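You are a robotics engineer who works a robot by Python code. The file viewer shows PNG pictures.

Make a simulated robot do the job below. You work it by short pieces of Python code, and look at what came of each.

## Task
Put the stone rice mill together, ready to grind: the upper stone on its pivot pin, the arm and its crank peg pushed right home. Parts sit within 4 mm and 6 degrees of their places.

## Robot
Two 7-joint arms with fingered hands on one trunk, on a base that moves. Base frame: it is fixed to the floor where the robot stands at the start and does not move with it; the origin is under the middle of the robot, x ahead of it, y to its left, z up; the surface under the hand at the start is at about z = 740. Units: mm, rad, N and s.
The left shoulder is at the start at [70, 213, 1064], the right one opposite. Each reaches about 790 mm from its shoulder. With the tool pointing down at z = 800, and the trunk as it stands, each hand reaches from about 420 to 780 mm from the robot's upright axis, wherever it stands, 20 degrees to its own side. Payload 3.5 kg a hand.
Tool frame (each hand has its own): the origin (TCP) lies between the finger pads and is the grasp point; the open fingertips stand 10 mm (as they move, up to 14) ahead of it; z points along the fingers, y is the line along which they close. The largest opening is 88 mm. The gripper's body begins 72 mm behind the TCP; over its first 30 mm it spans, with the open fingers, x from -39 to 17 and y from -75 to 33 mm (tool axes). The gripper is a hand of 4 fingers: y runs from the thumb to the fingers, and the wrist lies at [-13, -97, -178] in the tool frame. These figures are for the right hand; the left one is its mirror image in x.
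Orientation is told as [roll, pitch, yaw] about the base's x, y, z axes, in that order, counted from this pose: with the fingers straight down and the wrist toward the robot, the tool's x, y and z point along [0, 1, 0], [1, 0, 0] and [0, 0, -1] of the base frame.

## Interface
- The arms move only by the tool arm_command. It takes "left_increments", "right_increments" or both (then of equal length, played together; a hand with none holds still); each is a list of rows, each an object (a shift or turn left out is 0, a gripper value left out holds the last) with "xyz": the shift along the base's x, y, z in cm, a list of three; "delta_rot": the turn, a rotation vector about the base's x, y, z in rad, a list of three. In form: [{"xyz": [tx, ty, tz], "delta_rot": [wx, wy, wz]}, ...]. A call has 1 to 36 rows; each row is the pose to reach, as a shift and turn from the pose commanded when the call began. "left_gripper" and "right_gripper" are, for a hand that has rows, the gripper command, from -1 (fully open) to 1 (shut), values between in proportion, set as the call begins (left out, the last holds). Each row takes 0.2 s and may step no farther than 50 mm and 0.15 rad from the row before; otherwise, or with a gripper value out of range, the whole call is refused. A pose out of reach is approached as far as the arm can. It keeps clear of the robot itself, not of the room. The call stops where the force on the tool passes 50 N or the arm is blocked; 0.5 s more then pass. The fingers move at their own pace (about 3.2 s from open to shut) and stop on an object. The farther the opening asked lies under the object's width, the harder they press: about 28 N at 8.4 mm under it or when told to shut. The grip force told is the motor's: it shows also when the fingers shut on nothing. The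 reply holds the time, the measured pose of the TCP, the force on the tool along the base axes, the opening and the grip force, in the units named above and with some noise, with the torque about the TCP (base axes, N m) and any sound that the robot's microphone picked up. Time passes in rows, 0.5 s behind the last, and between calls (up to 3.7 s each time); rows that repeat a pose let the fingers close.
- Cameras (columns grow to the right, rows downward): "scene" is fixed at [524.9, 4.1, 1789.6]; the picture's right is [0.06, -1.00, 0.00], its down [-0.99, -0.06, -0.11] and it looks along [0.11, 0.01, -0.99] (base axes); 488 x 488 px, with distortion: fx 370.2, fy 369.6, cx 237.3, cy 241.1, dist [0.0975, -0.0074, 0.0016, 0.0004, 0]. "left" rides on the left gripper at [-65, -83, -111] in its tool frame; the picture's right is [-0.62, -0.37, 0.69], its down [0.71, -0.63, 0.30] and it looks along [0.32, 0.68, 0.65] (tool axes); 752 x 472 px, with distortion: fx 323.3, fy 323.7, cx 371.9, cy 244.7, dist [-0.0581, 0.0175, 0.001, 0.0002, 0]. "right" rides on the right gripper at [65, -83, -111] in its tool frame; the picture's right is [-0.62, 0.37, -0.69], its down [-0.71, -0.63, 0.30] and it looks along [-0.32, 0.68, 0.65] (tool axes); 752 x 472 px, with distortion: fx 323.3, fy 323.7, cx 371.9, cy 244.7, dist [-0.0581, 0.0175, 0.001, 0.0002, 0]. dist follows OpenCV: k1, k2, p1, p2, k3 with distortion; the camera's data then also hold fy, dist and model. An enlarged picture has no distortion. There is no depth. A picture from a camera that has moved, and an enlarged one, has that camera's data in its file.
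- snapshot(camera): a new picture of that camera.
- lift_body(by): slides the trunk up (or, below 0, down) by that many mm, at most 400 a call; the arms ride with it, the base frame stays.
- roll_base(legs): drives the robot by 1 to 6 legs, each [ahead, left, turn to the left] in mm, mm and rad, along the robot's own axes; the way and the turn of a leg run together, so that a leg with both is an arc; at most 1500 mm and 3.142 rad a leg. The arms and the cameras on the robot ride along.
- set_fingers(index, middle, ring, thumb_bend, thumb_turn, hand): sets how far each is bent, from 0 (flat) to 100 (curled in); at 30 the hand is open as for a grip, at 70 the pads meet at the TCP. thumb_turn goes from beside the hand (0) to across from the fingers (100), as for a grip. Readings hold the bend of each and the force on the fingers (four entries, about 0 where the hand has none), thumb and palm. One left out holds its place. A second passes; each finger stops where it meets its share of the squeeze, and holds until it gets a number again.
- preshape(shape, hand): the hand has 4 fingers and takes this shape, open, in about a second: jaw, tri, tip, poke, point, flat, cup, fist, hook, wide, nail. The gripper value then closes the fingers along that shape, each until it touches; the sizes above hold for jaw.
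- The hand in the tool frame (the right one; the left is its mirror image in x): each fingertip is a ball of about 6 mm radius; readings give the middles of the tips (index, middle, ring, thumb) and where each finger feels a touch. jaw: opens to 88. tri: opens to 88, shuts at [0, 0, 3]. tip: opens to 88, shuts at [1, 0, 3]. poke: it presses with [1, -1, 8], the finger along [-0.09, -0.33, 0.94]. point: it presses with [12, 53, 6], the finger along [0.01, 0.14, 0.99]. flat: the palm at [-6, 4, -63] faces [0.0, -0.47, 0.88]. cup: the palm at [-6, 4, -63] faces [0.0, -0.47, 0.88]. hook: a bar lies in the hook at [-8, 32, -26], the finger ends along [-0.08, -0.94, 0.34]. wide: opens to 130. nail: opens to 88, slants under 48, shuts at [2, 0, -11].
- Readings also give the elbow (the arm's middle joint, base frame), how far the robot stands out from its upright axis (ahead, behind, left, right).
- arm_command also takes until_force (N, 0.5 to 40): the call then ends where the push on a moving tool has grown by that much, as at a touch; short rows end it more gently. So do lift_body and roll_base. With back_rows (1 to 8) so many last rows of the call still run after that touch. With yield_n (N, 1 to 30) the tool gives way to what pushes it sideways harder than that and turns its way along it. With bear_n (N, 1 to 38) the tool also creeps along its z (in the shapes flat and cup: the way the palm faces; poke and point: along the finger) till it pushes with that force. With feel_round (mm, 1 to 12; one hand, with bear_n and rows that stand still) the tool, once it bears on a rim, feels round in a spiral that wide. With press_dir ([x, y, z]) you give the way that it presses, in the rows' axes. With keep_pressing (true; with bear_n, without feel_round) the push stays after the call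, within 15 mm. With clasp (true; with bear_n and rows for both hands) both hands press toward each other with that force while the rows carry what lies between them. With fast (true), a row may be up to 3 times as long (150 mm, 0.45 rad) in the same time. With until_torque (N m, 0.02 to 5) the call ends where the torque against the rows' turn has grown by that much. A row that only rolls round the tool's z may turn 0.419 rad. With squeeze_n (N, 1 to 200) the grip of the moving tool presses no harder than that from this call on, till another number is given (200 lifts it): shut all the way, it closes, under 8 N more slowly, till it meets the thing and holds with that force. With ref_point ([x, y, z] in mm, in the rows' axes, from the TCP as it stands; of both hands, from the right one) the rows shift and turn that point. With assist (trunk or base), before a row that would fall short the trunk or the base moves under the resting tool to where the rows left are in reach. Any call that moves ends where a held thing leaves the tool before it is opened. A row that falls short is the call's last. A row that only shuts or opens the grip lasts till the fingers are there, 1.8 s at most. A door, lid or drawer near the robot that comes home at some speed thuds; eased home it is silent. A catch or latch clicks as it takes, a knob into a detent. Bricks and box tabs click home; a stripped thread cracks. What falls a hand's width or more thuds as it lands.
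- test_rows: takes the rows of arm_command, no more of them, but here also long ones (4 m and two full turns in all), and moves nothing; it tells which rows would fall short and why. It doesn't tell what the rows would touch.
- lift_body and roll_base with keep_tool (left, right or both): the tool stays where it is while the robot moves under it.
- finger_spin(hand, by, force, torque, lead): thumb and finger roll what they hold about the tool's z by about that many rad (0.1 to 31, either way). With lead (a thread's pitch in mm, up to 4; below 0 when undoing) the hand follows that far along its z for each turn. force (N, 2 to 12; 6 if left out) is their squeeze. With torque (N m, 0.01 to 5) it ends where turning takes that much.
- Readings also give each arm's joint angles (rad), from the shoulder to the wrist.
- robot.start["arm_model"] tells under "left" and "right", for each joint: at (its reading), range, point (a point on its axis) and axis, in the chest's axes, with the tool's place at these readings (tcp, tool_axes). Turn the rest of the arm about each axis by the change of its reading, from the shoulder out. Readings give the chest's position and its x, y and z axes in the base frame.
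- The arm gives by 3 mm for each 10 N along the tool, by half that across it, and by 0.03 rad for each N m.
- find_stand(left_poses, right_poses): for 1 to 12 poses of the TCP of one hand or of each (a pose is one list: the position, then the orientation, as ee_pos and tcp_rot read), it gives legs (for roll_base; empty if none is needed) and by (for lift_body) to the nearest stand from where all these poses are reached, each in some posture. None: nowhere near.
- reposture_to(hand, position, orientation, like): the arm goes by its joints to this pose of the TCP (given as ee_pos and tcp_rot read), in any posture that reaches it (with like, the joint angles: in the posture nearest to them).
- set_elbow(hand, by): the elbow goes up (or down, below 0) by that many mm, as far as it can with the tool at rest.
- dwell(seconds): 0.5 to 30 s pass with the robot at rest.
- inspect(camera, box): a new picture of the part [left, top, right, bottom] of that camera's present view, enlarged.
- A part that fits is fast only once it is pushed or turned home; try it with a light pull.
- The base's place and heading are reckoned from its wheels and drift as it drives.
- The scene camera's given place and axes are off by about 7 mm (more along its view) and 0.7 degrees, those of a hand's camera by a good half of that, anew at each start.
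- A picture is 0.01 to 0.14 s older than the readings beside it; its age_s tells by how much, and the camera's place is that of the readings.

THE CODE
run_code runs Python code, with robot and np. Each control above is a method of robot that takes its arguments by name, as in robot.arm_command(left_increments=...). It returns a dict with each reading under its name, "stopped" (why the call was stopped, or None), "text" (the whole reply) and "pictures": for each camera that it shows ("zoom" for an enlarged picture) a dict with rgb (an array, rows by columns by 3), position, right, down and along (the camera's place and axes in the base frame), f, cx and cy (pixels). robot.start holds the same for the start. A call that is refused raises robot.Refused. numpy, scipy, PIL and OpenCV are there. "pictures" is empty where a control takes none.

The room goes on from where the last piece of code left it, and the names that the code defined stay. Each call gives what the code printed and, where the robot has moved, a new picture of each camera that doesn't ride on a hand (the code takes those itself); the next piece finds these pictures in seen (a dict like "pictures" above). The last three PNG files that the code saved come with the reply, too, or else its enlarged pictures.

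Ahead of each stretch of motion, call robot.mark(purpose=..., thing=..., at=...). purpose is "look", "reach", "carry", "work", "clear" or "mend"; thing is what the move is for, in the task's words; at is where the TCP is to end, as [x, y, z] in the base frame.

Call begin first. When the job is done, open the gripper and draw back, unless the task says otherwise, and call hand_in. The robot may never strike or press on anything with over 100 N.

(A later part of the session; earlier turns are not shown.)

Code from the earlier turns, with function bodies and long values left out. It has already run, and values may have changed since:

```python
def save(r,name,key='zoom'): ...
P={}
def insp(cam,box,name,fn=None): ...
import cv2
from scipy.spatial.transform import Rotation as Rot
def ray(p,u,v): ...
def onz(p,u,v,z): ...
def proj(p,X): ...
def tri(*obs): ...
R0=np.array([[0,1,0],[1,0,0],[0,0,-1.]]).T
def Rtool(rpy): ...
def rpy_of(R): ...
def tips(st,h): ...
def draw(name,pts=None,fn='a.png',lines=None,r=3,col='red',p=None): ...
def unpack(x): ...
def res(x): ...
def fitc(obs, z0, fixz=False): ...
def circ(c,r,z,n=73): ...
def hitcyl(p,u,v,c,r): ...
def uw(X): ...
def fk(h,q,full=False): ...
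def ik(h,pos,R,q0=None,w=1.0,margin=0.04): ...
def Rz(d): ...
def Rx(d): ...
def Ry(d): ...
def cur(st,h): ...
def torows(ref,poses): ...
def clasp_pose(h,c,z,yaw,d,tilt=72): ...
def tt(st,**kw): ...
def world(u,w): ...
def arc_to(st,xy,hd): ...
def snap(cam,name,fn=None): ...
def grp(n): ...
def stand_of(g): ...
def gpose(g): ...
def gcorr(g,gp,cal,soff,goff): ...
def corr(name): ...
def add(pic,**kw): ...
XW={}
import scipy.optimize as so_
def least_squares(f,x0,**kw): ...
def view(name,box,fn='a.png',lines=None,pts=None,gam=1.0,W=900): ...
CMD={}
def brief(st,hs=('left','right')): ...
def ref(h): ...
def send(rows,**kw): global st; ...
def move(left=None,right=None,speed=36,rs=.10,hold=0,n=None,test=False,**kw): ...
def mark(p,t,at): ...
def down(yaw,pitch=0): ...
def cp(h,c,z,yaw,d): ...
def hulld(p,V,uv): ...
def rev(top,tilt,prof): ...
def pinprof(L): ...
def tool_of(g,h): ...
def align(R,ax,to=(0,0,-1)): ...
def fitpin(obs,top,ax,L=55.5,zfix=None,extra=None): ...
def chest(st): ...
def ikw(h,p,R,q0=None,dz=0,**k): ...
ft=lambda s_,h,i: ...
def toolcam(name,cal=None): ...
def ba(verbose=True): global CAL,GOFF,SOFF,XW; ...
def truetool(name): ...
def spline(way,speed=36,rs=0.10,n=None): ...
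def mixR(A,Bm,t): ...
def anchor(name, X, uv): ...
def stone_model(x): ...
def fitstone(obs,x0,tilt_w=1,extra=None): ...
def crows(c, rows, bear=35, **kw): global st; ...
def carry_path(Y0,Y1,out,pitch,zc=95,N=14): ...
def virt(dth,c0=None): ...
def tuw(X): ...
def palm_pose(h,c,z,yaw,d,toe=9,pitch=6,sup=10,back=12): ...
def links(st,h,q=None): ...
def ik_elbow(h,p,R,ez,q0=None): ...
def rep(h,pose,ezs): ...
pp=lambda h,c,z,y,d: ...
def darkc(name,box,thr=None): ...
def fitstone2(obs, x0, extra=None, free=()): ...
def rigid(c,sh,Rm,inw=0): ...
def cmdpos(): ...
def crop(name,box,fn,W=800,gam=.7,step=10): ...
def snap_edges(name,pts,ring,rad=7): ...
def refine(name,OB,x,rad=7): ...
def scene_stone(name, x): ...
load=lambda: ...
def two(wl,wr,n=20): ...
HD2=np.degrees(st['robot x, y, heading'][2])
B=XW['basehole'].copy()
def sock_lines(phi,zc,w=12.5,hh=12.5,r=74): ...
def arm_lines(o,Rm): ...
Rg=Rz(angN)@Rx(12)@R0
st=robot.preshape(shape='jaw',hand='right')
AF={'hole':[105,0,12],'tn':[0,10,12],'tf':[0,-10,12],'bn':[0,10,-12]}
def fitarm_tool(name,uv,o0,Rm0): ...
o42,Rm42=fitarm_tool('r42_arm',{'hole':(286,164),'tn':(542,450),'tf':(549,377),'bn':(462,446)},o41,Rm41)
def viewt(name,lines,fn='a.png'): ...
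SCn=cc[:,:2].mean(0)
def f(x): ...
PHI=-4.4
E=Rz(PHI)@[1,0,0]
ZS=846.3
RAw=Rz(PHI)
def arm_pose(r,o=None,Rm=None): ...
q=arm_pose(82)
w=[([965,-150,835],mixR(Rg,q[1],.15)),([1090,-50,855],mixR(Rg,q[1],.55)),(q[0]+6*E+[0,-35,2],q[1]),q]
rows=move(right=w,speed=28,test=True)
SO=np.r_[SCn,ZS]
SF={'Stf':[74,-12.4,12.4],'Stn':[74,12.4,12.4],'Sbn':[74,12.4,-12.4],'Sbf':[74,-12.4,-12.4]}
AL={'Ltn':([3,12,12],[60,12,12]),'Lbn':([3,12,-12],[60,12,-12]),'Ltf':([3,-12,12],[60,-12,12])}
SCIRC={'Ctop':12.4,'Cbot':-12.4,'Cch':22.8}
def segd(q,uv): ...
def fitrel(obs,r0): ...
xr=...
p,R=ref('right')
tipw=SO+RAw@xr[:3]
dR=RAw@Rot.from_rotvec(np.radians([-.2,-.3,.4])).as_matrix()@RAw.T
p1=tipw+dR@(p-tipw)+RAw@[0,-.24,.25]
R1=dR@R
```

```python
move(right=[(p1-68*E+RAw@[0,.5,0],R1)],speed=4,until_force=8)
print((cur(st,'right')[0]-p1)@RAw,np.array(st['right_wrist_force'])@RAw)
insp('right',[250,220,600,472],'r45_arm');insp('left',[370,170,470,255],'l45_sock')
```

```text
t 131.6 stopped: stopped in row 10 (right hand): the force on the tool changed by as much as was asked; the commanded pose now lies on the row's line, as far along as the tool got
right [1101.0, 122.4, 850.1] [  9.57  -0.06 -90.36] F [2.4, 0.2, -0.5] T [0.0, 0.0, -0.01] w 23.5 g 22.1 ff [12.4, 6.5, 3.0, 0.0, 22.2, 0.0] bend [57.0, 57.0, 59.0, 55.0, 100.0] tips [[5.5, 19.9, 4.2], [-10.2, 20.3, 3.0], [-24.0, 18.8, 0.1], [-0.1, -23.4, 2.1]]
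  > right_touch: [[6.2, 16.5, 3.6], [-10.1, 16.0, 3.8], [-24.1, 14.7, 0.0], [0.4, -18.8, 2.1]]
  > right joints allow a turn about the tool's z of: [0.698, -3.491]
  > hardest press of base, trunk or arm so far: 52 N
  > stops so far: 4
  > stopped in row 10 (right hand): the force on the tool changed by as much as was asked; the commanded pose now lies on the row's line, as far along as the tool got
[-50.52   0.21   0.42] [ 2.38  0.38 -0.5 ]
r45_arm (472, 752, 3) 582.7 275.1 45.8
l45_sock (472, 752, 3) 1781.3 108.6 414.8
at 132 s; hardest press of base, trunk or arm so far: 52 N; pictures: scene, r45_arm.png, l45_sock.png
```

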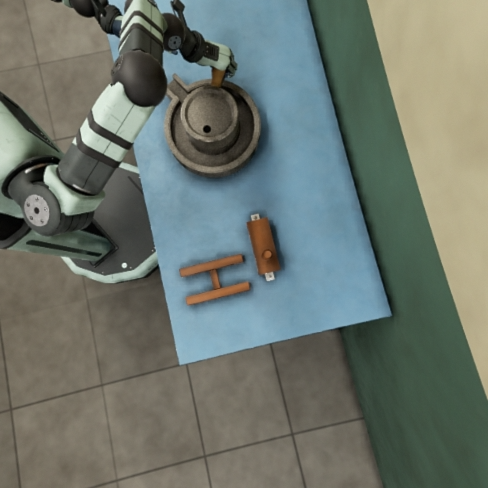

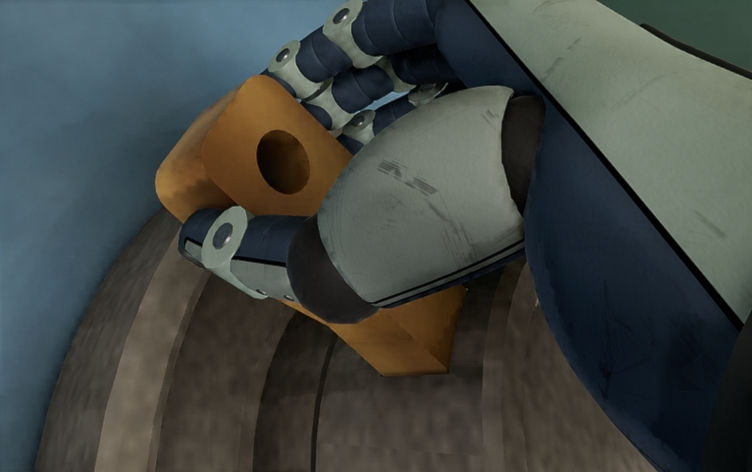

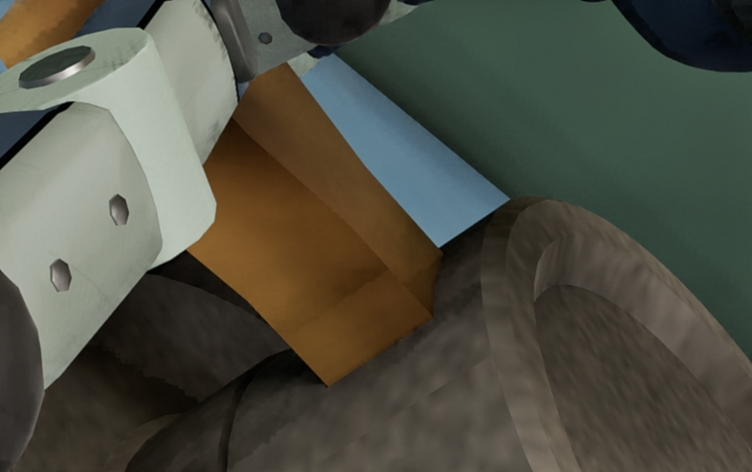

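```python
CMD['right']=None;pb=cur(st,'right')[0]
mark('work','arm',pb-3*E)
send({'right':[ref('right')]*7},bear_n=16,press_dir=[float(v) for v in -E])
print((cur(st,'right')[0]-p1)@RAw,np.array(st['right_wrist_force'])@RAw)
insp('right',[250,220,600,472],'r46_arm');insp('left',[370,170,470,255],'l46_sock')
```

```text
t 133.2 stopped: None
right [1099.5, 123.5, 848.6] [  9.91  -0.23 -90.01] F [14.0, -3.1, 0.0] T [-0.03, -0.07, 0.04] w 23.5 g 23.3 ff [13.4, 7.3, 3.4, 0.0, 22.6, 0.1] bend [56.0, 57.0, 58.0, 55.0, 100.0] tips [[6.9, 21.5, 3.8], [-8.7, 20.4, 3.5], [-22.2, 18.8, 0.2], [1.9, -22.5, 1.9]]
  > left_mean force: [-0.2, -0.23, 0.13]
  > right_mean force: [10.74, -1.96, 0.03]
  > right_touch: [[7.2, 17.9, 3.9], [-8.7, 17.7, 3.5], [-22.2, 15.9, 0.0], [2.1, -18.7, 1.4]]
  > right joints allow a turn about the tool's z of: [0.698, -5.236]
  > hardest press of base, trunk or arm so far: 52 N
  > stops so far: 4
[-52.1    1.19  -1.08] [14.2  -2.02  0.  ]
r46_arm (472, 752, 3) 582.7 275.1 45.8
l46_sock (472, 752, 3) 1781.3 108.6 414.8
at 133 s; hardest press of base, trunk or arm so far: 52 N; pictures: scene, r46_arm.png, l46_sock.png
```

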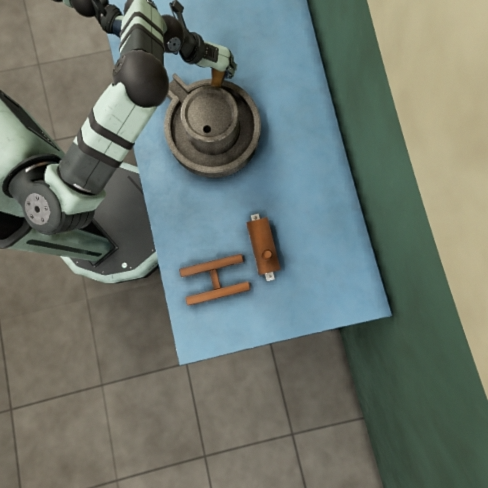

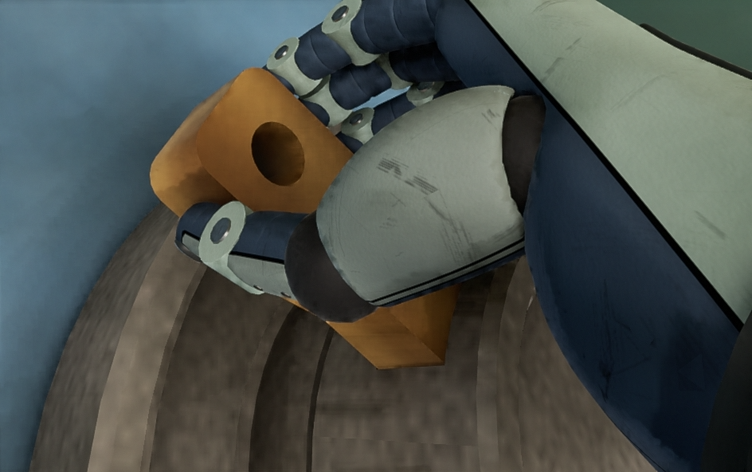

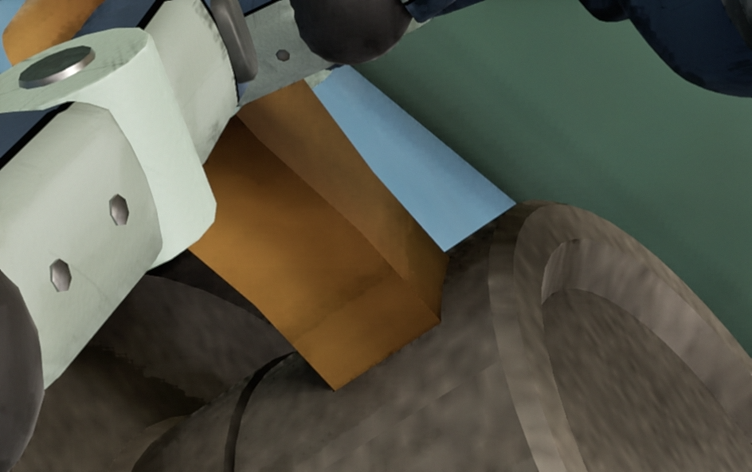

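```python
dd=cmdpos()['right'][:3].mean(0);print(dd@RAw)
CMD['right']=(cur(st,'right')[0]+dd,R1)
tg=pb+4.0*E
mark('work','arm',tg)
move(right=[(tg*[1,1,0]+[0,0,ref('right')[0][2]],R1)],speed=3.5,hold=2)
print((cur(st,'right')[0]-p1)@RAw,np.array(st['right_mean force'])@RAw)
insp('right',[250,220,600,472],'r47_arm');insp('left',[370,170,470,255],'l47_sock')
```

```text
[-7.67 -0.84  0.16]
t 134.7 stopped: None
right [1103.6, 120.8, 848.9] [  9.22  -0.11 -90.58] F [-0.8, 1.6, 0.0] T [-0.02, 0.01, -0.13] w 23.5 g 23.2 ff [12.4, 6.7, 3.5, 0.1, 24.1, 0.0] bend [57.0, 57.0, 59.0, 55.0, 100.0] tips [[5.8, 20.3, 4.3], [-8.7, 20.4, 3.5], [-22.2, 18.8, 0.2], [-0.2, -22.4, 2.1]]
  > left_mean force: [0.34, 0.33, 0.36]
  > right_mean force: [-0.94, 0.8, 0.14]
  > right_touch: [[6.4, 17.3, 3.9], [-9.3, 15.4, 4.4], [-22.6, 15.6, 0.0], [-0.6, -19.1, 1.9]]
  > right joints allow a turn about the tool's z of: [0.698, -3.491]
  > hardest press of base, trunk or arm so far: 52 N
  > stops so far: 4
[-47.81  -1.18  -0.78] [-1.    0.73  0.14]
r47_arm (472, 752, 3) 582.7 275.1 45.8
l47_sock (472, 752, 3) 1781.3 108.6 414.8
at 135 s; hardest press of base, trunk or arm so far: 52 N; pictures: scene, r47_arm.png, l47_sock.png
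```

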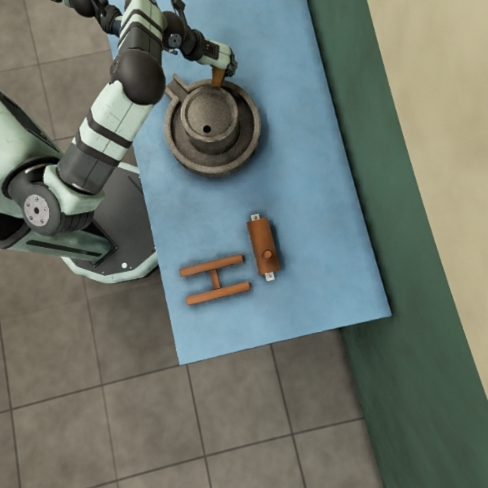

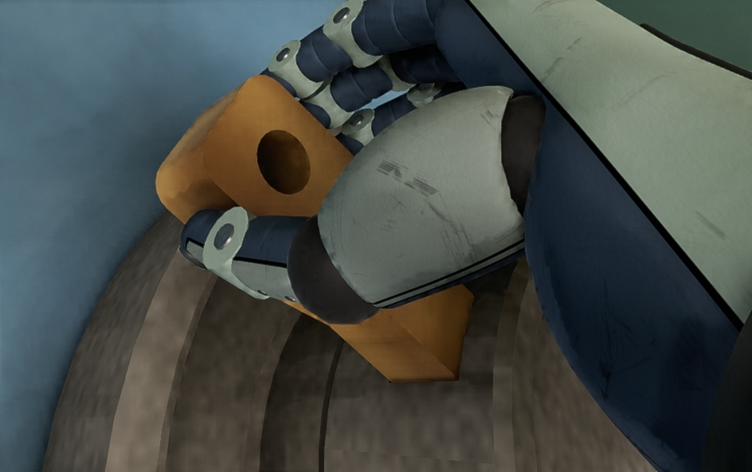

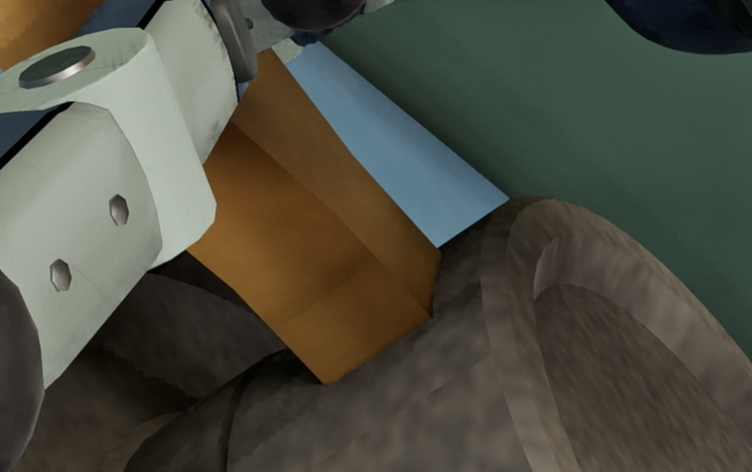

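```python
p,R=ref('right');mark('work','arm',pb-3*E)
rows=[(p-d*E+[0,0,z],R) for d,z in((3,0),(6,0),(7,0),(7,0),(7,1.5),(7,1.5),(7,-1.5),(7,-1.5),(7,0),(7,0),(7,0))]
send({'right':rows},bear_n=25,press_dir=[float(v) for v in -E])
print((cur(st,'right')[0]-p1)@RAw,np.array(st['right_wrist_force'])@RAw)
insp('right',[250,220,600,472],'r48_arm');insp('left',[370,170,470,255],'l48_sock')
```

```text
t 137.4 stopped: None
right [1065.4, 123.6, 849.1] [  9.4   -0.17 -90.76] F [1.2, 0.7, 0.6] T [0.03, -0.01, -0.05] w 23.1 g 21.6 ff [12.2, 3.8, 1.4, 0.0, 19.4, 0.0] bend [58.0, 62.0, 64.0, 60.0, 100.0] tips [[5.9, 19.0, 3.5], [-9.7, 15.9, 2.1], [-23.6, 14.4, -1.0], [-2.7, -19.0, 2.1]]
  > left_mean force: [-0.16, 0.01, -0.01]
  > right_mean force: [4.98, 0.73, 0.16]
  > right_touch: [[6.0, 16.8, 3.4], [-8.2, 11.9, 1.9], [-22.4, 9.7, -1.7], [-3.4, -15.4, 1.9]]
  > right joints allow a turn about the tool's z of: [1.047, -5.061]
  > hardest press of base, trunk or arm so far: 52 N
  > stops so far: 4
[-86.11  -1.32  -0.58] [1.14 0.79 0.6 ]
r48_arm (472, 752, 3) 582.7 275.1 45.8
l48_sock (472, 752, 3) 1781.3 108.6 414.8
at 137 s; hardest press of base, trunk or arm so far: 52 N; pictures: scene, r48_arm.png, l48_sock.png
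```

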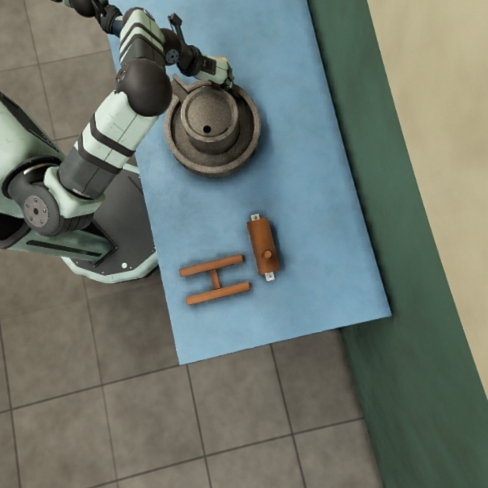

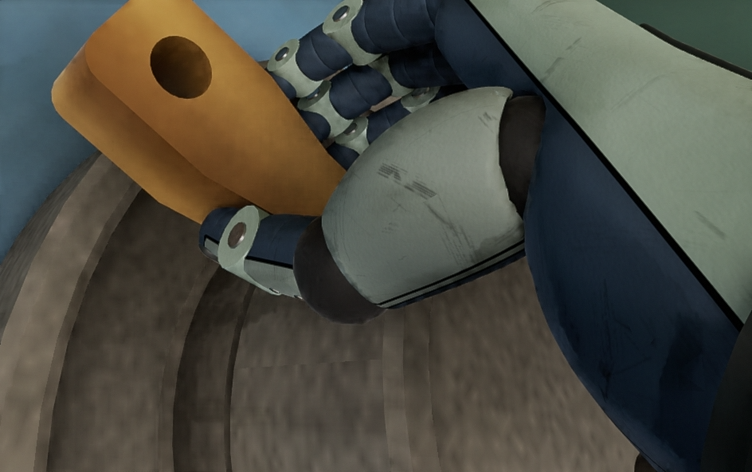

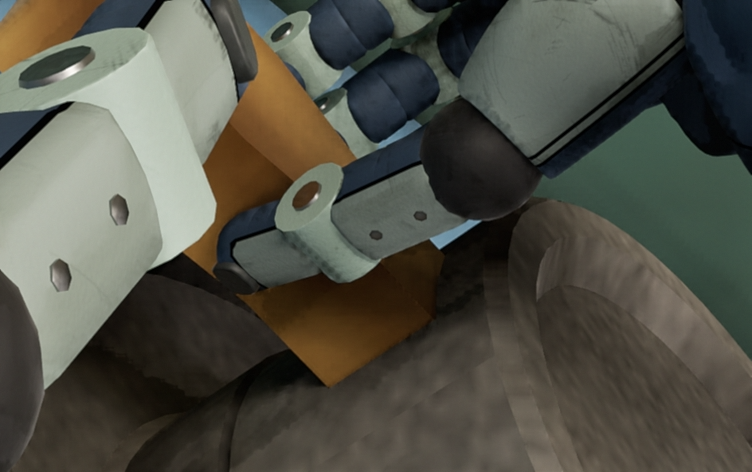

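```python
def hole_r(name,uvh,ch,seam=None):
    # radius of the arm's hole from the stone's axis, by the stone's own edge in the same picture
    p=corr(name)
    def f(x):
        q=dict(p);q['position']=p['position']+x
        r=[np.linalg.norm(onz(q,u,v,869)[:2]-SCn)-75 for u,v in ch]+[np.linalg.norm(onz(q,u,v,810)[:2]-SCn)-75 for u,v in seam]
        return np.r_[np.array(r)/.2,x/2]
    x=least_squares(f,np.zeros(3)).x;q=dict(p);q['position']=p['position']+x
    H=onz(q,*uvh,ZS+12);return ((H-SO)@RAw).round(1),x
print(hole_r('r45_arm',(283,162),[(483,400),(484,340),(485,460)],[(316,440),(320,390)]))
print(hole_r('r47_arm',(284,162),[(492,400),(494,340),(494,460)],[(326,440),(330,390)]))
print(hole_r('r48_arm',(181,67),[(382,340),(384,400),(392,460)],[(232,400),(232,440),(238,340)]))
for n,fn in(('l45_sock','a.png'),('l48_sock','b.png')): crop(n,[170,220,470,410],fn,W=900,gam=.55,step=20)
insp('scene',[170,50,270,150],'s_48')
```

```text
(array([139.1,   3.4,  12. ]), array([ 1.37,  2.83, -1.45]))
(array([143.7,   2.3,  12. ]), array([3.34, 3.01, 0.2 ]))
(array([140.3,   4.3,  12. ]), array([ 2.42,  4.01, -1.59]))
s_48 (488, 488, 3) 1820.2 328.3 927.0
at 137 s; hardest press of base, trunk or arm so far: 52 N; pictures: a.png, b.png, s_48.png
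```

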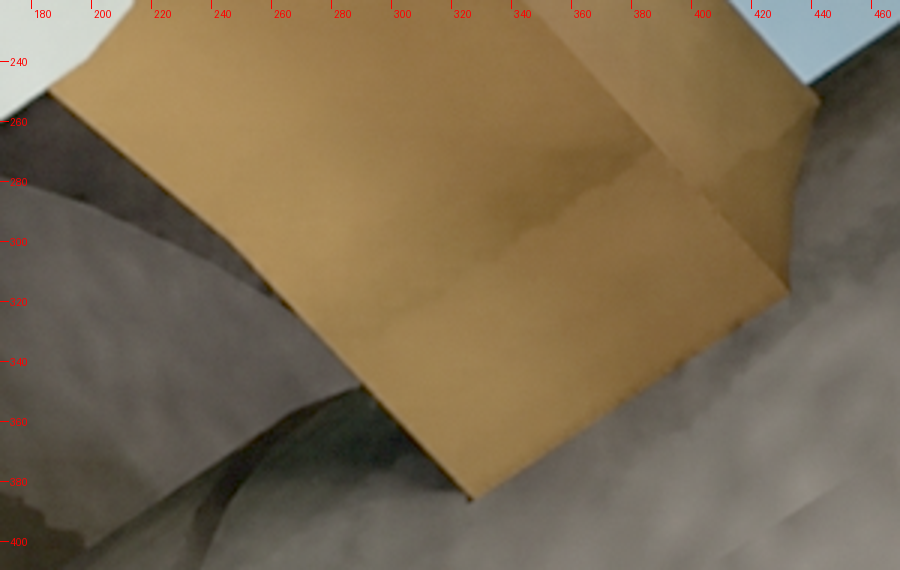

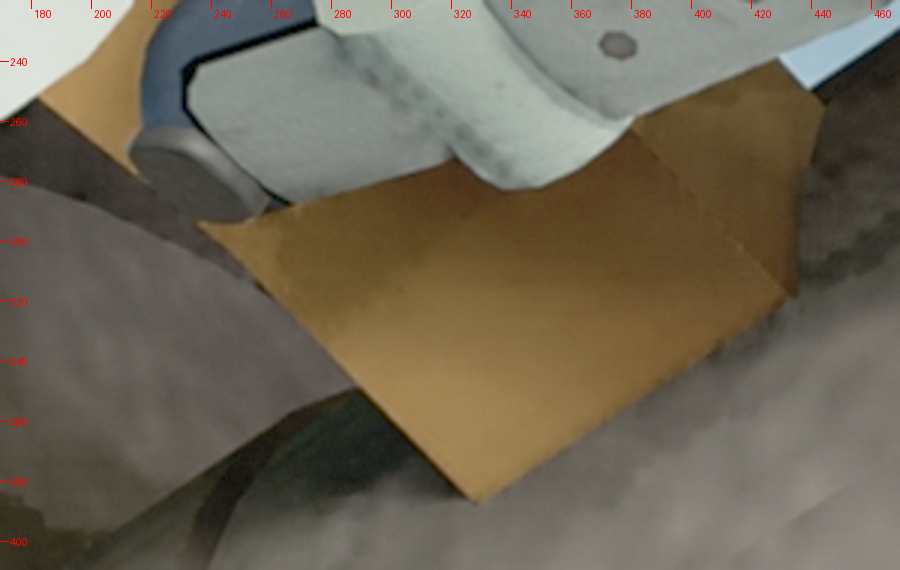

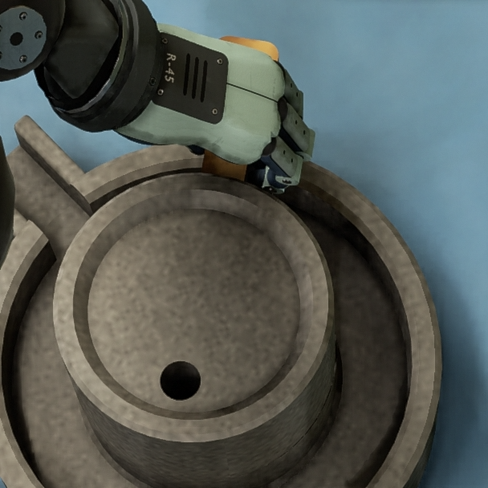

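```python
dd=cmdpos()['right'][:3].mean(0);print(dd@RAw)
CMD['right']=(cur(st,'right')[0]+dd,R1)
p,R=ref('right');mark('work','arm',p+6*E)
move(right=[(p+6*E,R)],speed=3,hold=2)
print((cur(st,'right')[0]-p1)@RAw,np.array(st['right_mean force'])@RAw)
insp('right',[250,220,600,472],'r49_arm')
```

```text
[ 0.88  0.46 -0.15]
t 138.9 stopped: None
right [1071.6, 122.4, 849.3] [  9.28  -0.11 -90.47] F [-2.2, -0.3, 1.5] T [-0.01, 0.04, 0.03] w 22.0 g 19.3 ff [10.0, 3.4, 1.1, 0.1, 15.3, 0.0] bend [58.0, 62.0, 64.0, 60.0, 100.0] tips [[3.6, 18.8, 3.2], [-8.7, 14.9, 2.6], [-22.2, 13.9, 0.5], [-1.7, -18.1, 2.0]]
  > left_mean force: [0.0, 0.26, 0.12]
  > right_mean force: [-1.79, 0.14, 0.83]
  > right_touch: [[5.0, 15.9, 3.9], [-7.8, 11.5, 4.2], [-22.5, 8.5, 0.0], [-1.1, -15.7, 2.8]]
  > right joints allow a turn about the tool's z of: [0.873, -5.061]
  > hardest press of base, trunk or arm so far: 52 N
  > stops so far: 4
[-79.84  -2.04  -0.38] [-1.8   0.    0.83]
r49_arm (472, 752, 3) 582.7 275.1 45.8
at 139 s; hardest press of base, trunk or arm so far: 52 N; pictures: scene, r49_arm.png
```

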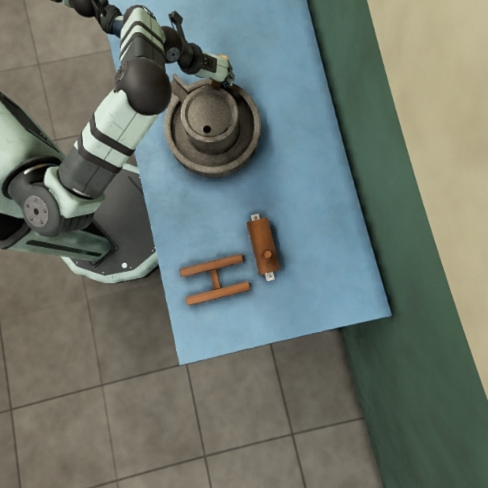

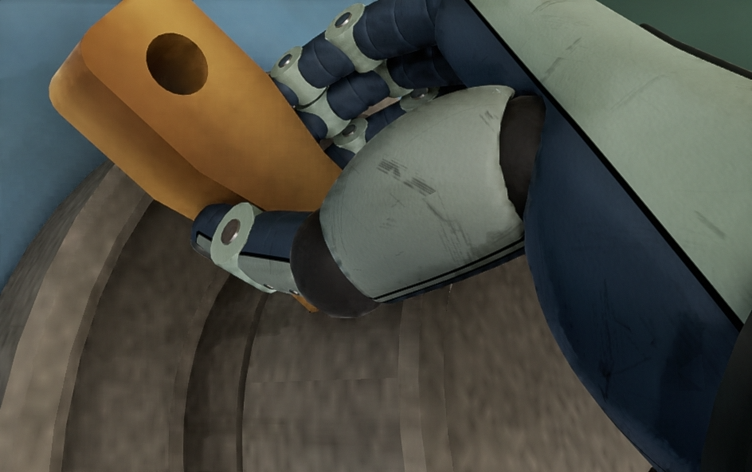

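```python
p,R=ref('right');Nn=RAw@[0,1,0]
R2=Rz(6)@R
pe=SO*[1,1,0]+[0,0,p[2]-1]+204*E+4*Nn
print(robot.test_rows(right_increments=torows(ref('right'),[(pe,R),(pe+12*Nn,R2),(pe+12*Nn-45*E,R2)]))['text'].split('\n')[0])
mark('reach','arm',pe+10*Nn)
send({'right':[(p,R)]},right_gripper=-0.2)
if not st['stopped']: move(right=[(pe,R)],speed=22)
if not st['stopped']: move(right=[(pe+10*Nn,R2)],n=5,right_gripper=0.8)
print((tips(st,'right')-SO)@RAw)
insp('right',[250,220,600,472],'r50_arm');insp('left',[320,110,480,260],'l50')
```

```text
every row is in reach
t 140.5 stopped: None
right [1072.4, 123.2, 849.4] [  9.34  -0.11 -90.47] F [0.0, -1.3, 0.5] T [0.01, -0.02, 0.0] w 51.4 g 0.0 ff [0.0, 0.0, 0.0, 0.1, 0.1, 0.0] bend [46.0, 46.0, 47.0, 48.0, 100.0] tips [[5.3, 33.1, 2.5], [-8.0, 32.0, 3.0], [-23.2, 31.9, 0.4], [0.5, -33.2, 1.4]]
  > left_mean force: [0.26, -0.17, -0.08]
  > right_mean force: [-0.86, 0.04, 0.35]
  > right joints allow a turn about the tool's z of: [0.873, -5.061]
  > hardest press of base, trunk or arm so far: 52 N
  > stops so far: 4
t 142.1 stopped: None
right [1164.3, 121.0, 848.4] [  9.17  -0.11 -90.41] F [-0.3, -0.7, -0.3] T [-0.01, 0.03, -0.01] w 51.3 g 0.0 ff [0.1, 0.0, 0.0, 0.1, 0.0, 0.0] bend [46.0, 46.0, 47.0, 48.0, 99.0] tips [[5.3, 33.1, 2.5], [-8.0, 32.0, 3.0], [-23.2, 31.9, 0.4], [0.5, -33.2, 1.4]]
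  > right joints allow a turn about the tool's z of: [0.175, -2.618]
  > hardest press of base, trunk or arm so far: 52 N
  > stops so far: 4
t 143.5 stopped: None
right [1165.3, 130.0, 848.4] [  9.11  -0.23 -84.63] F [0.3, -0.3, 0.3] T [0.01, -0.01, 0.01] w 10.3 g 0.0 ff [0.0, 0.0, 0.1, 0.0, 0.0, 0.0] bend [69.0, 67.0, 66.0, 64.0, 100.0] tips [[5.1, 7.6, 4.1], [-9.5, 9.3, 3.2], [-23.1, 10.7, -0.2], [0.7, -8.8, 1.7]]
  > right joints allow a turn about the tool's z of: [0.349, -2.618]
  > hardest press of base, trunk or arm so far: 52 N
  > stops so far: 4
[[211.15   7.48  -1.11]
 [197.1    3.33  -2.53]
 [183.57  -0.42  -1.32]
 [203.71  22.85   0.5 ]]
r50_arm (472, 752, 3) 582.7 275.1 45.8
l50 (472, 752, 3) 1002.0 287.1 423.9
at 143 s; hardest press of base, trunk or arm so far: 52 N; pictures: scene, r50_arm.png, l50.png
```

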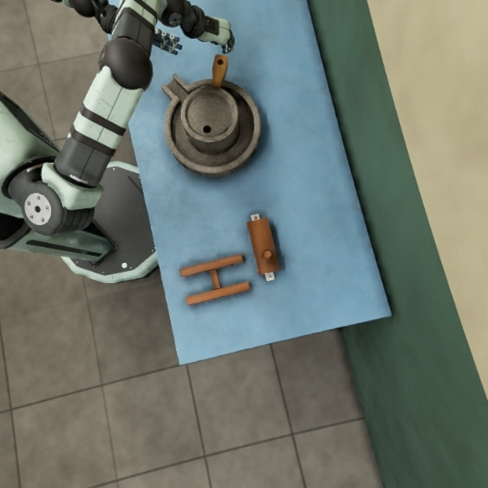

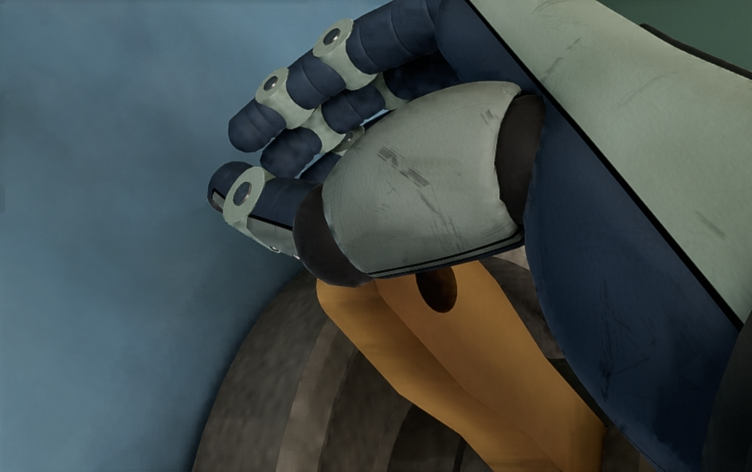

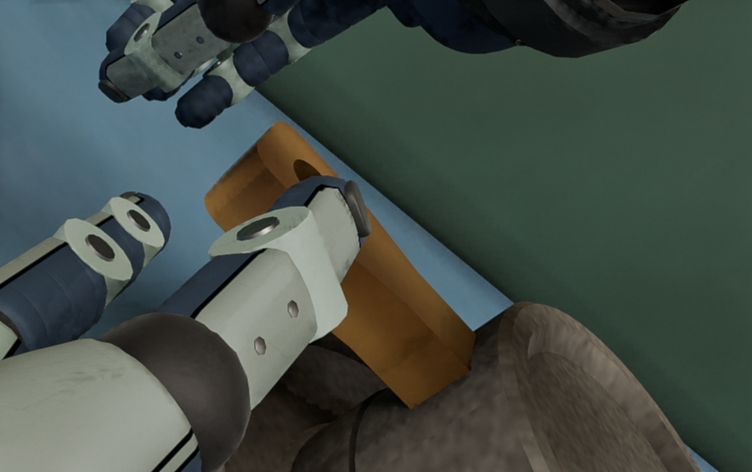

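```python
insp('scene',[170,40,270,140],'s_50')
p,R=ref('right');mark('work','arm',p-24*E)
move(right=[(p-46*E+[0,0,-1]-1.5*Nn,R)],speed=5,until_force=30)
print((tips(st,'right')-SO)@RAw,np.array(st['right_wrist_force'])@RAw)
insp('right',[250,220,600,472],'r51_arm');insp('left',[370,170,470,255],'l51_sock');insp('scene',[170,40,270,140],'s_51')
```

```text
s_50 (488, 488, 3) 1821.7 328.1 974.5
t 146.2 stopped: stopped in row 11 (right hand): the force on the tool changed by as much as was asked; the commanded pose now lies on the row's line, as far along as the tool got
right [1144.1, 133.5, 851.9] [ 10.49  -0.52 -81.82] F [15.0, -2.9, -1.0] T [0.01, 0.1, 0.48] w 8.5 g 0.1 ff [0.0, 0.0, 14.9, 0.0, 0.0, 0.0] bend [66.0, 66.0, 66.0, 66.0, 100.0] tips [[4.9, 11.1, 3.0], [-9.5, 9.3, 3.2], [-23.1, 10.7, -0.2], [0.3, -11.4, 2.7]]
  > right_touch: [-, -, [-27.2, 22.6, -13.3], -]
  > right joints allow a turn about the tool's z of: [0.524, -2.967]
  > hardest press of base, trunk or arm so far: 52 N
  > stops so far: 4
  > stopped in row 11 (right hand): the force on the tool changed by as much as was asked; the commanded pose now lies on the row's line, as far along as the tool got
[[190.51   6.2    3.64]
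 [176.34   4.85   0.81]
 [162.99   0.45   1.69]
 [181.14  27.15   2.9 ]] [15.18 -1.74 -1.  ]
r51_arm (472, 752, 3) 582.7 275.1 45.8
l51_sock (472, 752, 3) 1781.3 108.6 414.8
s_51 (488, 488, 3) 1821.7 328.1 974.5
at 146 s; hardest press of base, trunk or arm so far: 52 N; pictures: scene, r51_arm.png, l51_sock.png, s_51.png
```

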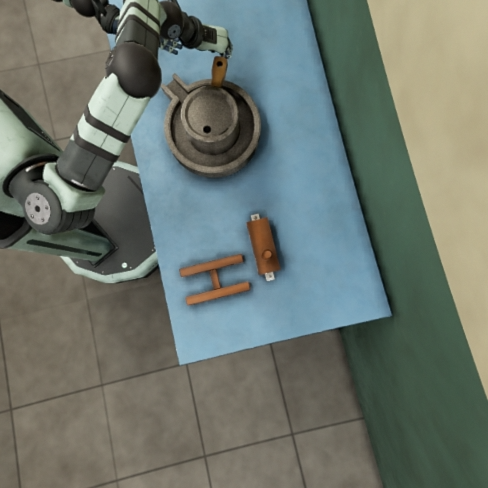

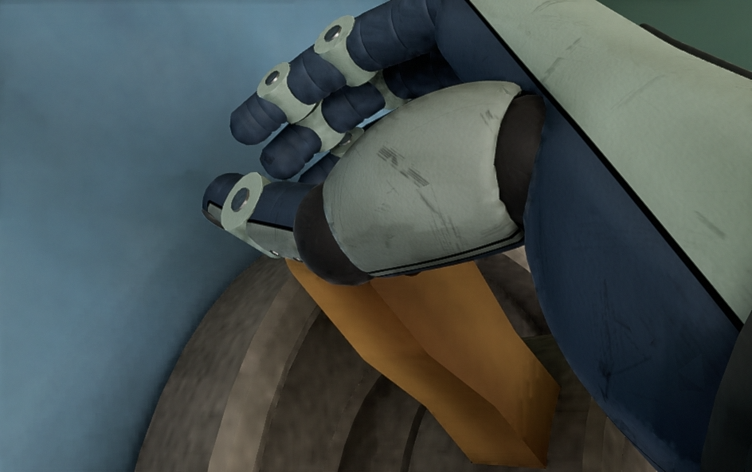

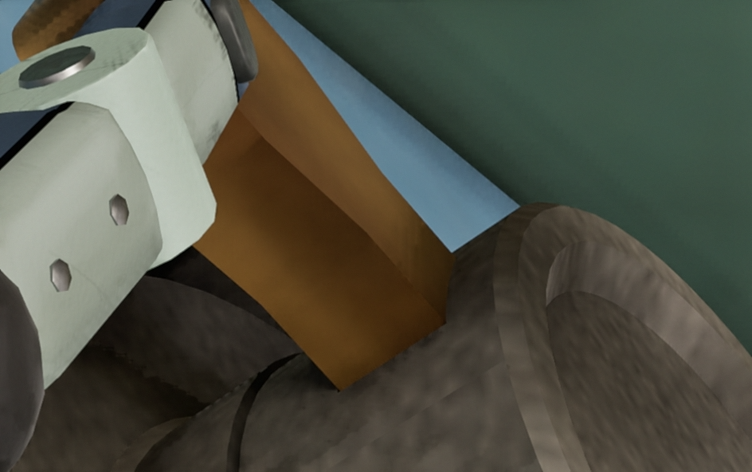

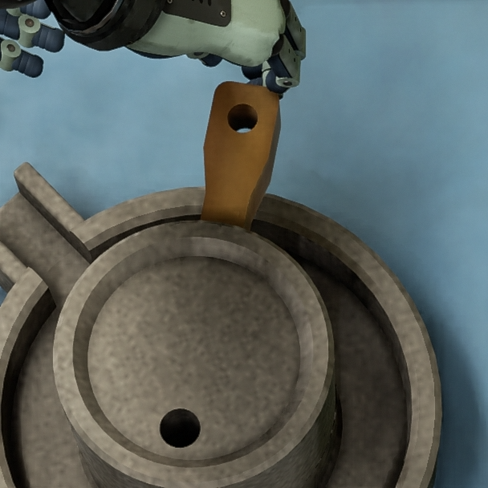

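```python
def scene_hole(name,H0,z=858.3):
    H=np.array(H0,float)
    for rad in(6,3):
        ring=circ(H,8.3,z);q=snap_edges(name,proj(corr(name),ring[:-1:3]),ring,rad);X=np.array([onz(corr(name),u,v,z) for u,v in q])
        s=so_.least_squares(lambda c:np.linalg.norm(X[:,:2]-c[:2],axis=1)-c[2],[H[0],H[1],8.3],loss='cauchy',f_scale=.3);H=s.x
    return H
cc=scene_stone('s_51',np.r_[SCn-[1,0],871.2,0,0]);H=scene_hole('s_51',onz(corr('s_51'),243,118,858.3));d=H[:2]-cc[:,:2].mean(0)
print(cc,B,H,np.linalg.norm(d),np.degrees(np.arctan2(d[1],d[0])))
a=P['s_50']['rgb'].astype(float).mean(2)[150:480,335:480];b=P['s_51']['rgb'].astype(float).mean(2)[150:480,335:480];print('base shift px',cv2.phaseCorrelate(a,b))
dd=cmdpos()['right'][:3].mean(0);print(dd@RAw)
CMD['right']=(cur(st,'right')[0]+dd,R2)
p,R=ref('right');PEG=XW['pegtop'];print(PEG,Rz(-HD2)@(PEG-np.array(st['chest position'])),st['right_joint angles'])
Hh=np.r_[H[:2],858.3]
for yw,yw2 in((-90,-55),(-105,-55),(-75,-55),(-120,-45)):
    Rq=Rz(yw)@R0;Rh=Rz(yw2)@R0
    w=[(p+20*E+[0,0,4],R),(p+16*E-30*Nn+[0,0,45],R),([930,-40,925],mixR(R,Rq,.5)),(PEG+[0,0,36],Rq)]
    L=spline([(p,R)]+[(np.array(a,float),b) for a,b in w],40,.12)
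    L2=L+[(PEG+[0,0,-20],Rq),(PEG+[0,0,40],Rq),([780,-50,950],mixR(Rq,Rh,.3)),([950,-20,975],mixR(Rq,Rh,.6)),(Hh+[0,0,110],Rh),(Hh+[0,0,55],Rh)]
    print(yw,len(L),robot.test_rows(right_increments=torows(ref('right'),L2))['text'].split('\n')[0])
```

```text
[[959.46 131.2   64.13]
 [959.47 131.23  57.09]] [960.05 131.03 808.19] [1100.7   120.51    7.94] 141.63665014873115 -4.333633422586621
base shift px ((-0.027815752453349774, 0.02676501387034591), 0.933388811383562)
[-6.96 -0.17 -0.35]
[610.81 -54.01 855.76] [ 343.06 -555.84 -208.44] [2.056, -0.063, 0.838, 1.391, 1.103, 0.045, 0.588]
-90 21 every row is in reach
-105 21 every row is in reach
-75 21 every row is in reach
-120 21 every row is in reach
at 146 s; hardest press of base, trunk or arm so far: 52 N; pictures: scene
```

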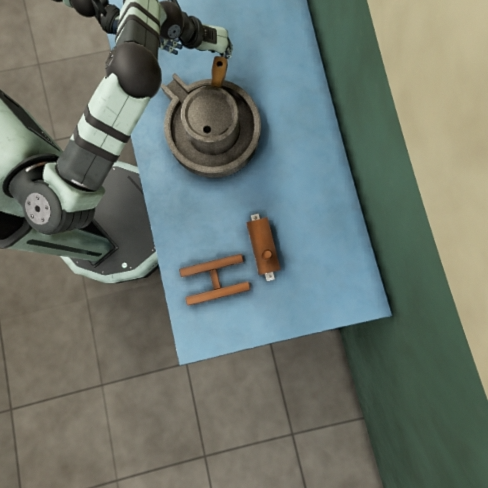

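```python
Rq=Rz(-95)@R0;Rh=Rz(-58)@R0
mark('reach','crank peg',PEG+[0,0,-18])
move(right=[(p+20*E+[0,0,4],R),(p+16*E-30*Nn+[0,0,45],R),([930,-30,920],mixR(R,Rq,.5)),(PEG+[0,0,32],Rq)],speed=42,right_gripper=-1)
if not st['stopped']:
    st=robot.preshape(shape='tri',hand='right');brief(st,['right'])
insp('right',[220,230,480,440],'r52_peg');insp('scene',[170,40,270,140],'s_52');insp('left',[320,110,520,380],'l52')
```

```text
t 152.1 stopped: None
right [610.6, -54.4, 888.5] [  0.52   0.11 -93.05] F [0.9, 0.3, -0.3] T [-0.02, -0.01, 0.05] w 80.8 g 0.0 ff [0.0, 0.0, 0.0, 0.0, 0.1, 0.0] bend [31.0, 30.0, 30.0, 34.0, 97.0] tips [[4.3, 48.4, 2.5], [-9.9, 49.8, 4.0], [-22.6, 50.8, 0.3], [-0.4, -50.7, 1.0]]
  > right joints allow a turn about the tool's z of: [4.014, -3.84]
  > hardest press of base, trunk or arm so far: 52 N
  > stops so far: 4
t 153.2 stopped: None
right [610.8, -54.4, 888.6] [  0.52   0.11 -93.05] F [-0.6, 0.3, -0.2] T [-0.02, 0.04, -0.01] w 80.4 g 0.1 ff [0.0, 0.0, 0.1, 0.0, 0.0, 0.0] bend [32.0, 30.0, 93.0, 34.0, 97.0] tips [[7.0, 49.2, 2.1], [-7.6, 50.4, 4.1], [-20.7, -5.7, -43.8], [-0.1, -49.5, 0.7]]
  > hardest press of base, trunk or arm so far: 52 N
  > stops so far: 4
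r52_peg (472, 752, 3) 707.8 425.9 32.6
s_52 (488, 488, 3) 1821.7 328.1 974.5
l52 (472, 752, 3) 554.0 291.3 235.5
at 155 s; hardest press of base, trunk or arm so far: 52 N; pictures: scene, r52_peg.png, s_52.png, l52.png
```

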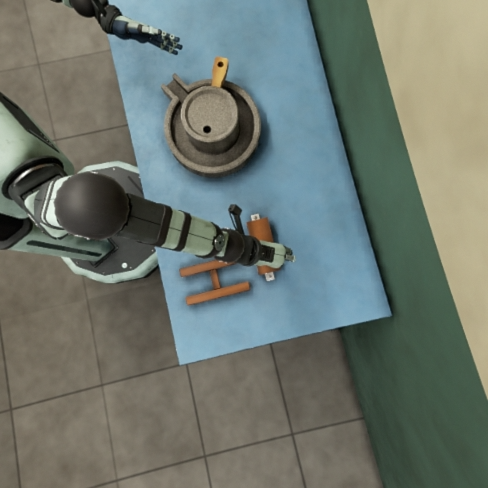

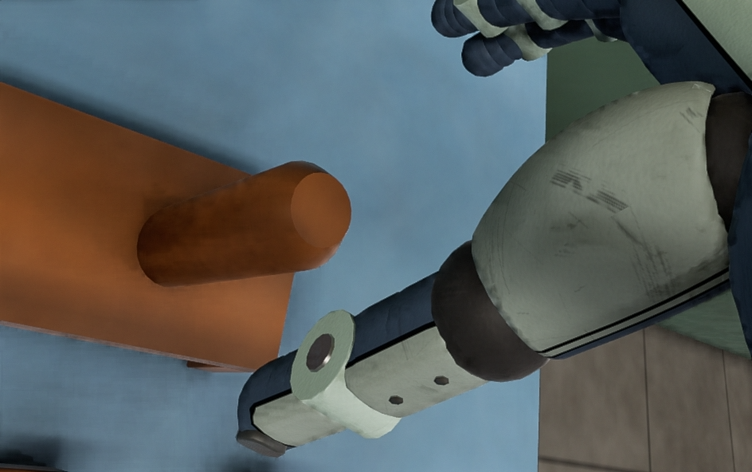

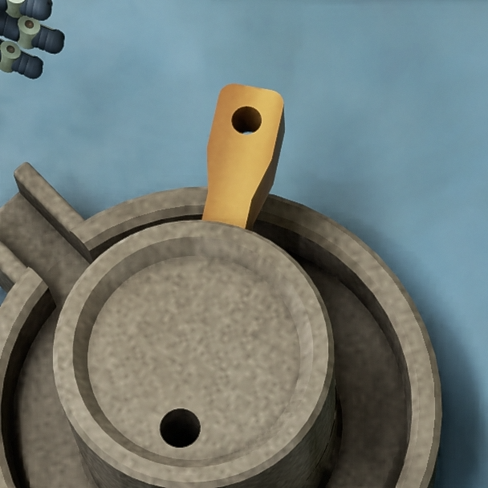

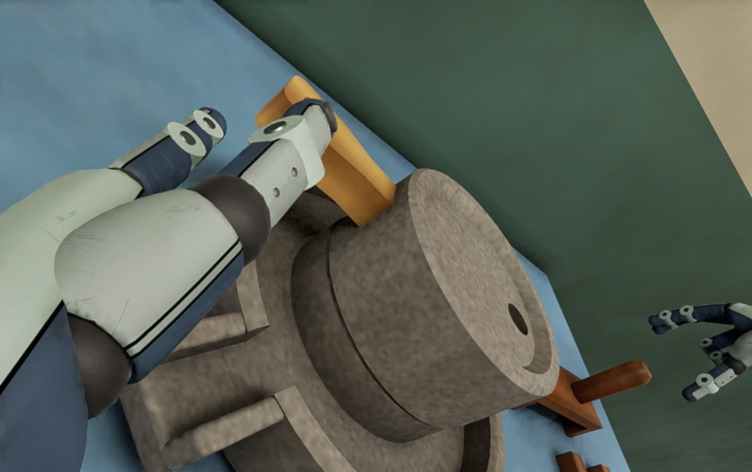

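```python
pt=onz(corr('r52_peg'),321,210,855.8);print(pt,PEG,truetool('r52_peg')[0],cur(st,'right')[0],ref('right')[0])
print(onz(corr('r52_peg'),195,245,778),proj(corr('r52_peg'),[XW['rNL'],XW['rNR']]))
view('r52_peg',[100,130,400,330],lines=[circ(pt,9,855.8),circ(pt,13.6,849),circ(pt,12.5,778)],gam=.7)
H=scene_hole('s_52',onz(corr('s_52'),246,120,858.3));cc=scene_stone('s_52',np.r_[SCn-[1,0],871.2,0,0]);d=H[:2]-cc[:,:2].mean(0);print(H,cc,np.linalg.norm(d),np.degrees(np.arctan2(d[1],d[0])))
```

```text
[607.51 -54.03 855.8 ] [610.81 -54.01 855.76] [611.68 -53.57 888.62] [610.8 -54.4 888.6] [610.81 -54.01 887.76]
[602.54 -57.63 778.  ] [[267.05 367.4 ]
 [303.54 192.19]]
[1099.59  118.11    7.86] [[959.49 131.23  64.1 ]
 [959.45 131.3   57.06]] 140.74360355965158 -5.36259161333692
at 155 s; hardest press of base, trunk or arm so far: 52 N; pictures: a.png
```

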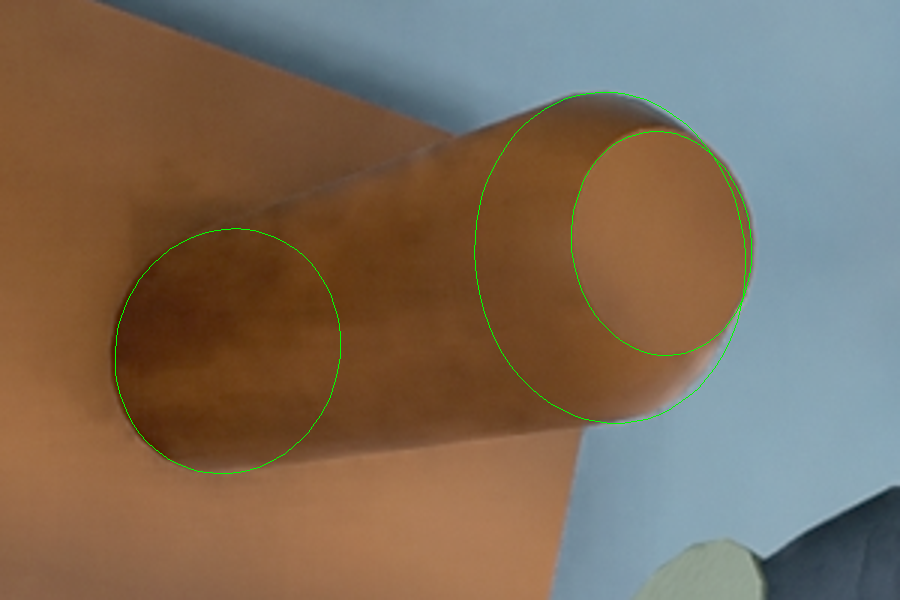

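```python
dd=cmdpos()['right'][[0,1,3]].mean(0);print(dd)
p,R=ref('right');gq=p+[-4.1,-.5,-47.3]
mark('reach','crank peg',gq)
move(right=[(p+[-4,-.5,-18],R),(gq,R)],speed=12,right_gripper=0.05,squeeze_n=8)
insp('right',[220,230,480,440],'r53_peg')
pp_=toolcam('r53_peg');print(proj(pp_,np.array([[0,0,-15.]])))
```

```text
[-0.03  0.73 -0.6 ]
t 158.8 stopped: None
right [607.0, -53.9, 839.5] [  0.52   0.11 -93.05] F [0.2, -1.3, -1.0] T [0.04, -0.01, -0.02] w 40.8 g 0.1 ff [0.1, 0.0, 0.1, 0.0, 0.0, 0.1] bend [52.0, 50.0, 95.0, 52.0, 100.0] tips [[7.1, 26.1, 3.1], [-7.6, 28.6, 2.8], [-19.2, -6.4, -46.8], [-0.7, -27.1, 1.8]]
  > right joints allow a turn about the tool's z of: [4.014, -3.665]
  > hardest press of base, trunk or arm so far: 52 N
  > stops so far: 4
r53_peg (472, 752, 3) 707.8 425.9 32.6
[[447.43 164.69]]
at 159 s; hardest press of base, trunk or arm so far: 52 N; pictures: scene, r53_peg.png
```

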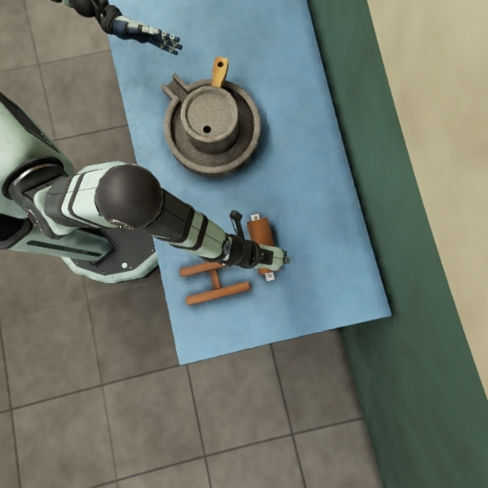

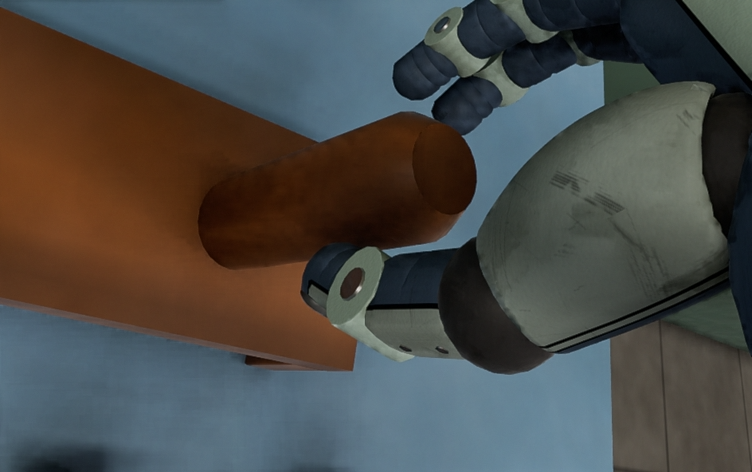

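```python
send({'right':[ref('right')]},right_gripper=0.66,squeeze_n=8)
insp('right',[220,230,480,440],'r54_peg')
if not st['stopped']:
    mark('carry','crank peg',np.r_[H[:2],922])
    move(right=[(gq+[0,0,13],R)],speed=6)
    insp('right',[220,230,480,440],'r55_peg');insp('left',[510,280,610,365],'l55_peg')
```

```text
t 160.3 stopped: None
right [607.1, -53.8, 839.6] [  0.52   0.11 -93.05] F [0.1, 0.0, 0.0] T [-0.02, 0.01, 0.0] w 21.1 g 6.0 ff [4.2, 1.8, 0.0, 0.1, 5.9, 0.0] bend [60.0, 63.0, 98.0, 60.0, 100.0] tips [[8.3, 17.1, 3.6], [-8.2, 15.1, 1.3], [-21.6, -6.2, -51.2], [-0.2, -17.1, 1.6]]
  > left_mean force: [0.08, -0.09, 0.39]
  > right_mean force: [0.12, -0.02, 0.24]
  > right_touch: [[6.6, 13.3, 3.5], [-4.9, 11.3, 2.1], -, [1.7, -12.9, 2.6]]
  > right joints allow a turn about the tool's z of: [4.014, -3.665]
  > hardest press of base, trunk or arm so far: 52 N
  > stops so far: 4
r54_peg (472, 752, 3) 707.8 425.9 32.6
t 161.3 stopped: None
right [608.0, -54.6, 852.8] [  0.52   0.11 -93.05] F [0.2, -0.8, -1.0] T [0.0, -0.02, 0.0] w 19.6 g 5.9 ff [3.9, 1.4, 0.0, 0.0, 5.1, 0.0] bend [60.0, 62.0, 100.0, 61.0, 100.0] tips [[6.4, 16.9, 4.2], [-7.6, 14.8, 2.8], [-21.1, -3.9, -54.2], [-0.2, -17.1, 1.6]]
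  > right_touch: [[7.2, 13.0, 4.2], [-5.0, 10.9, 1.7], -, [1.4, -13.2, 2.4]]
  > right joints allow a turn about the tool's z of: [4.014, -3.665]
  > hardest press of base, trunk or arm so far: 52 N
  > stops so far: 4
r55_peg (472, 752, 3) 707.8 425.9 32.6
l55_peg (472, 752, 3) 1728.5 -654.3 -190.4
at 161 s; hardest press of base, trunk or arm so far: 52 N; pictures: scene, r54_peg.png, r55_peg.png, l55_peg.png
```

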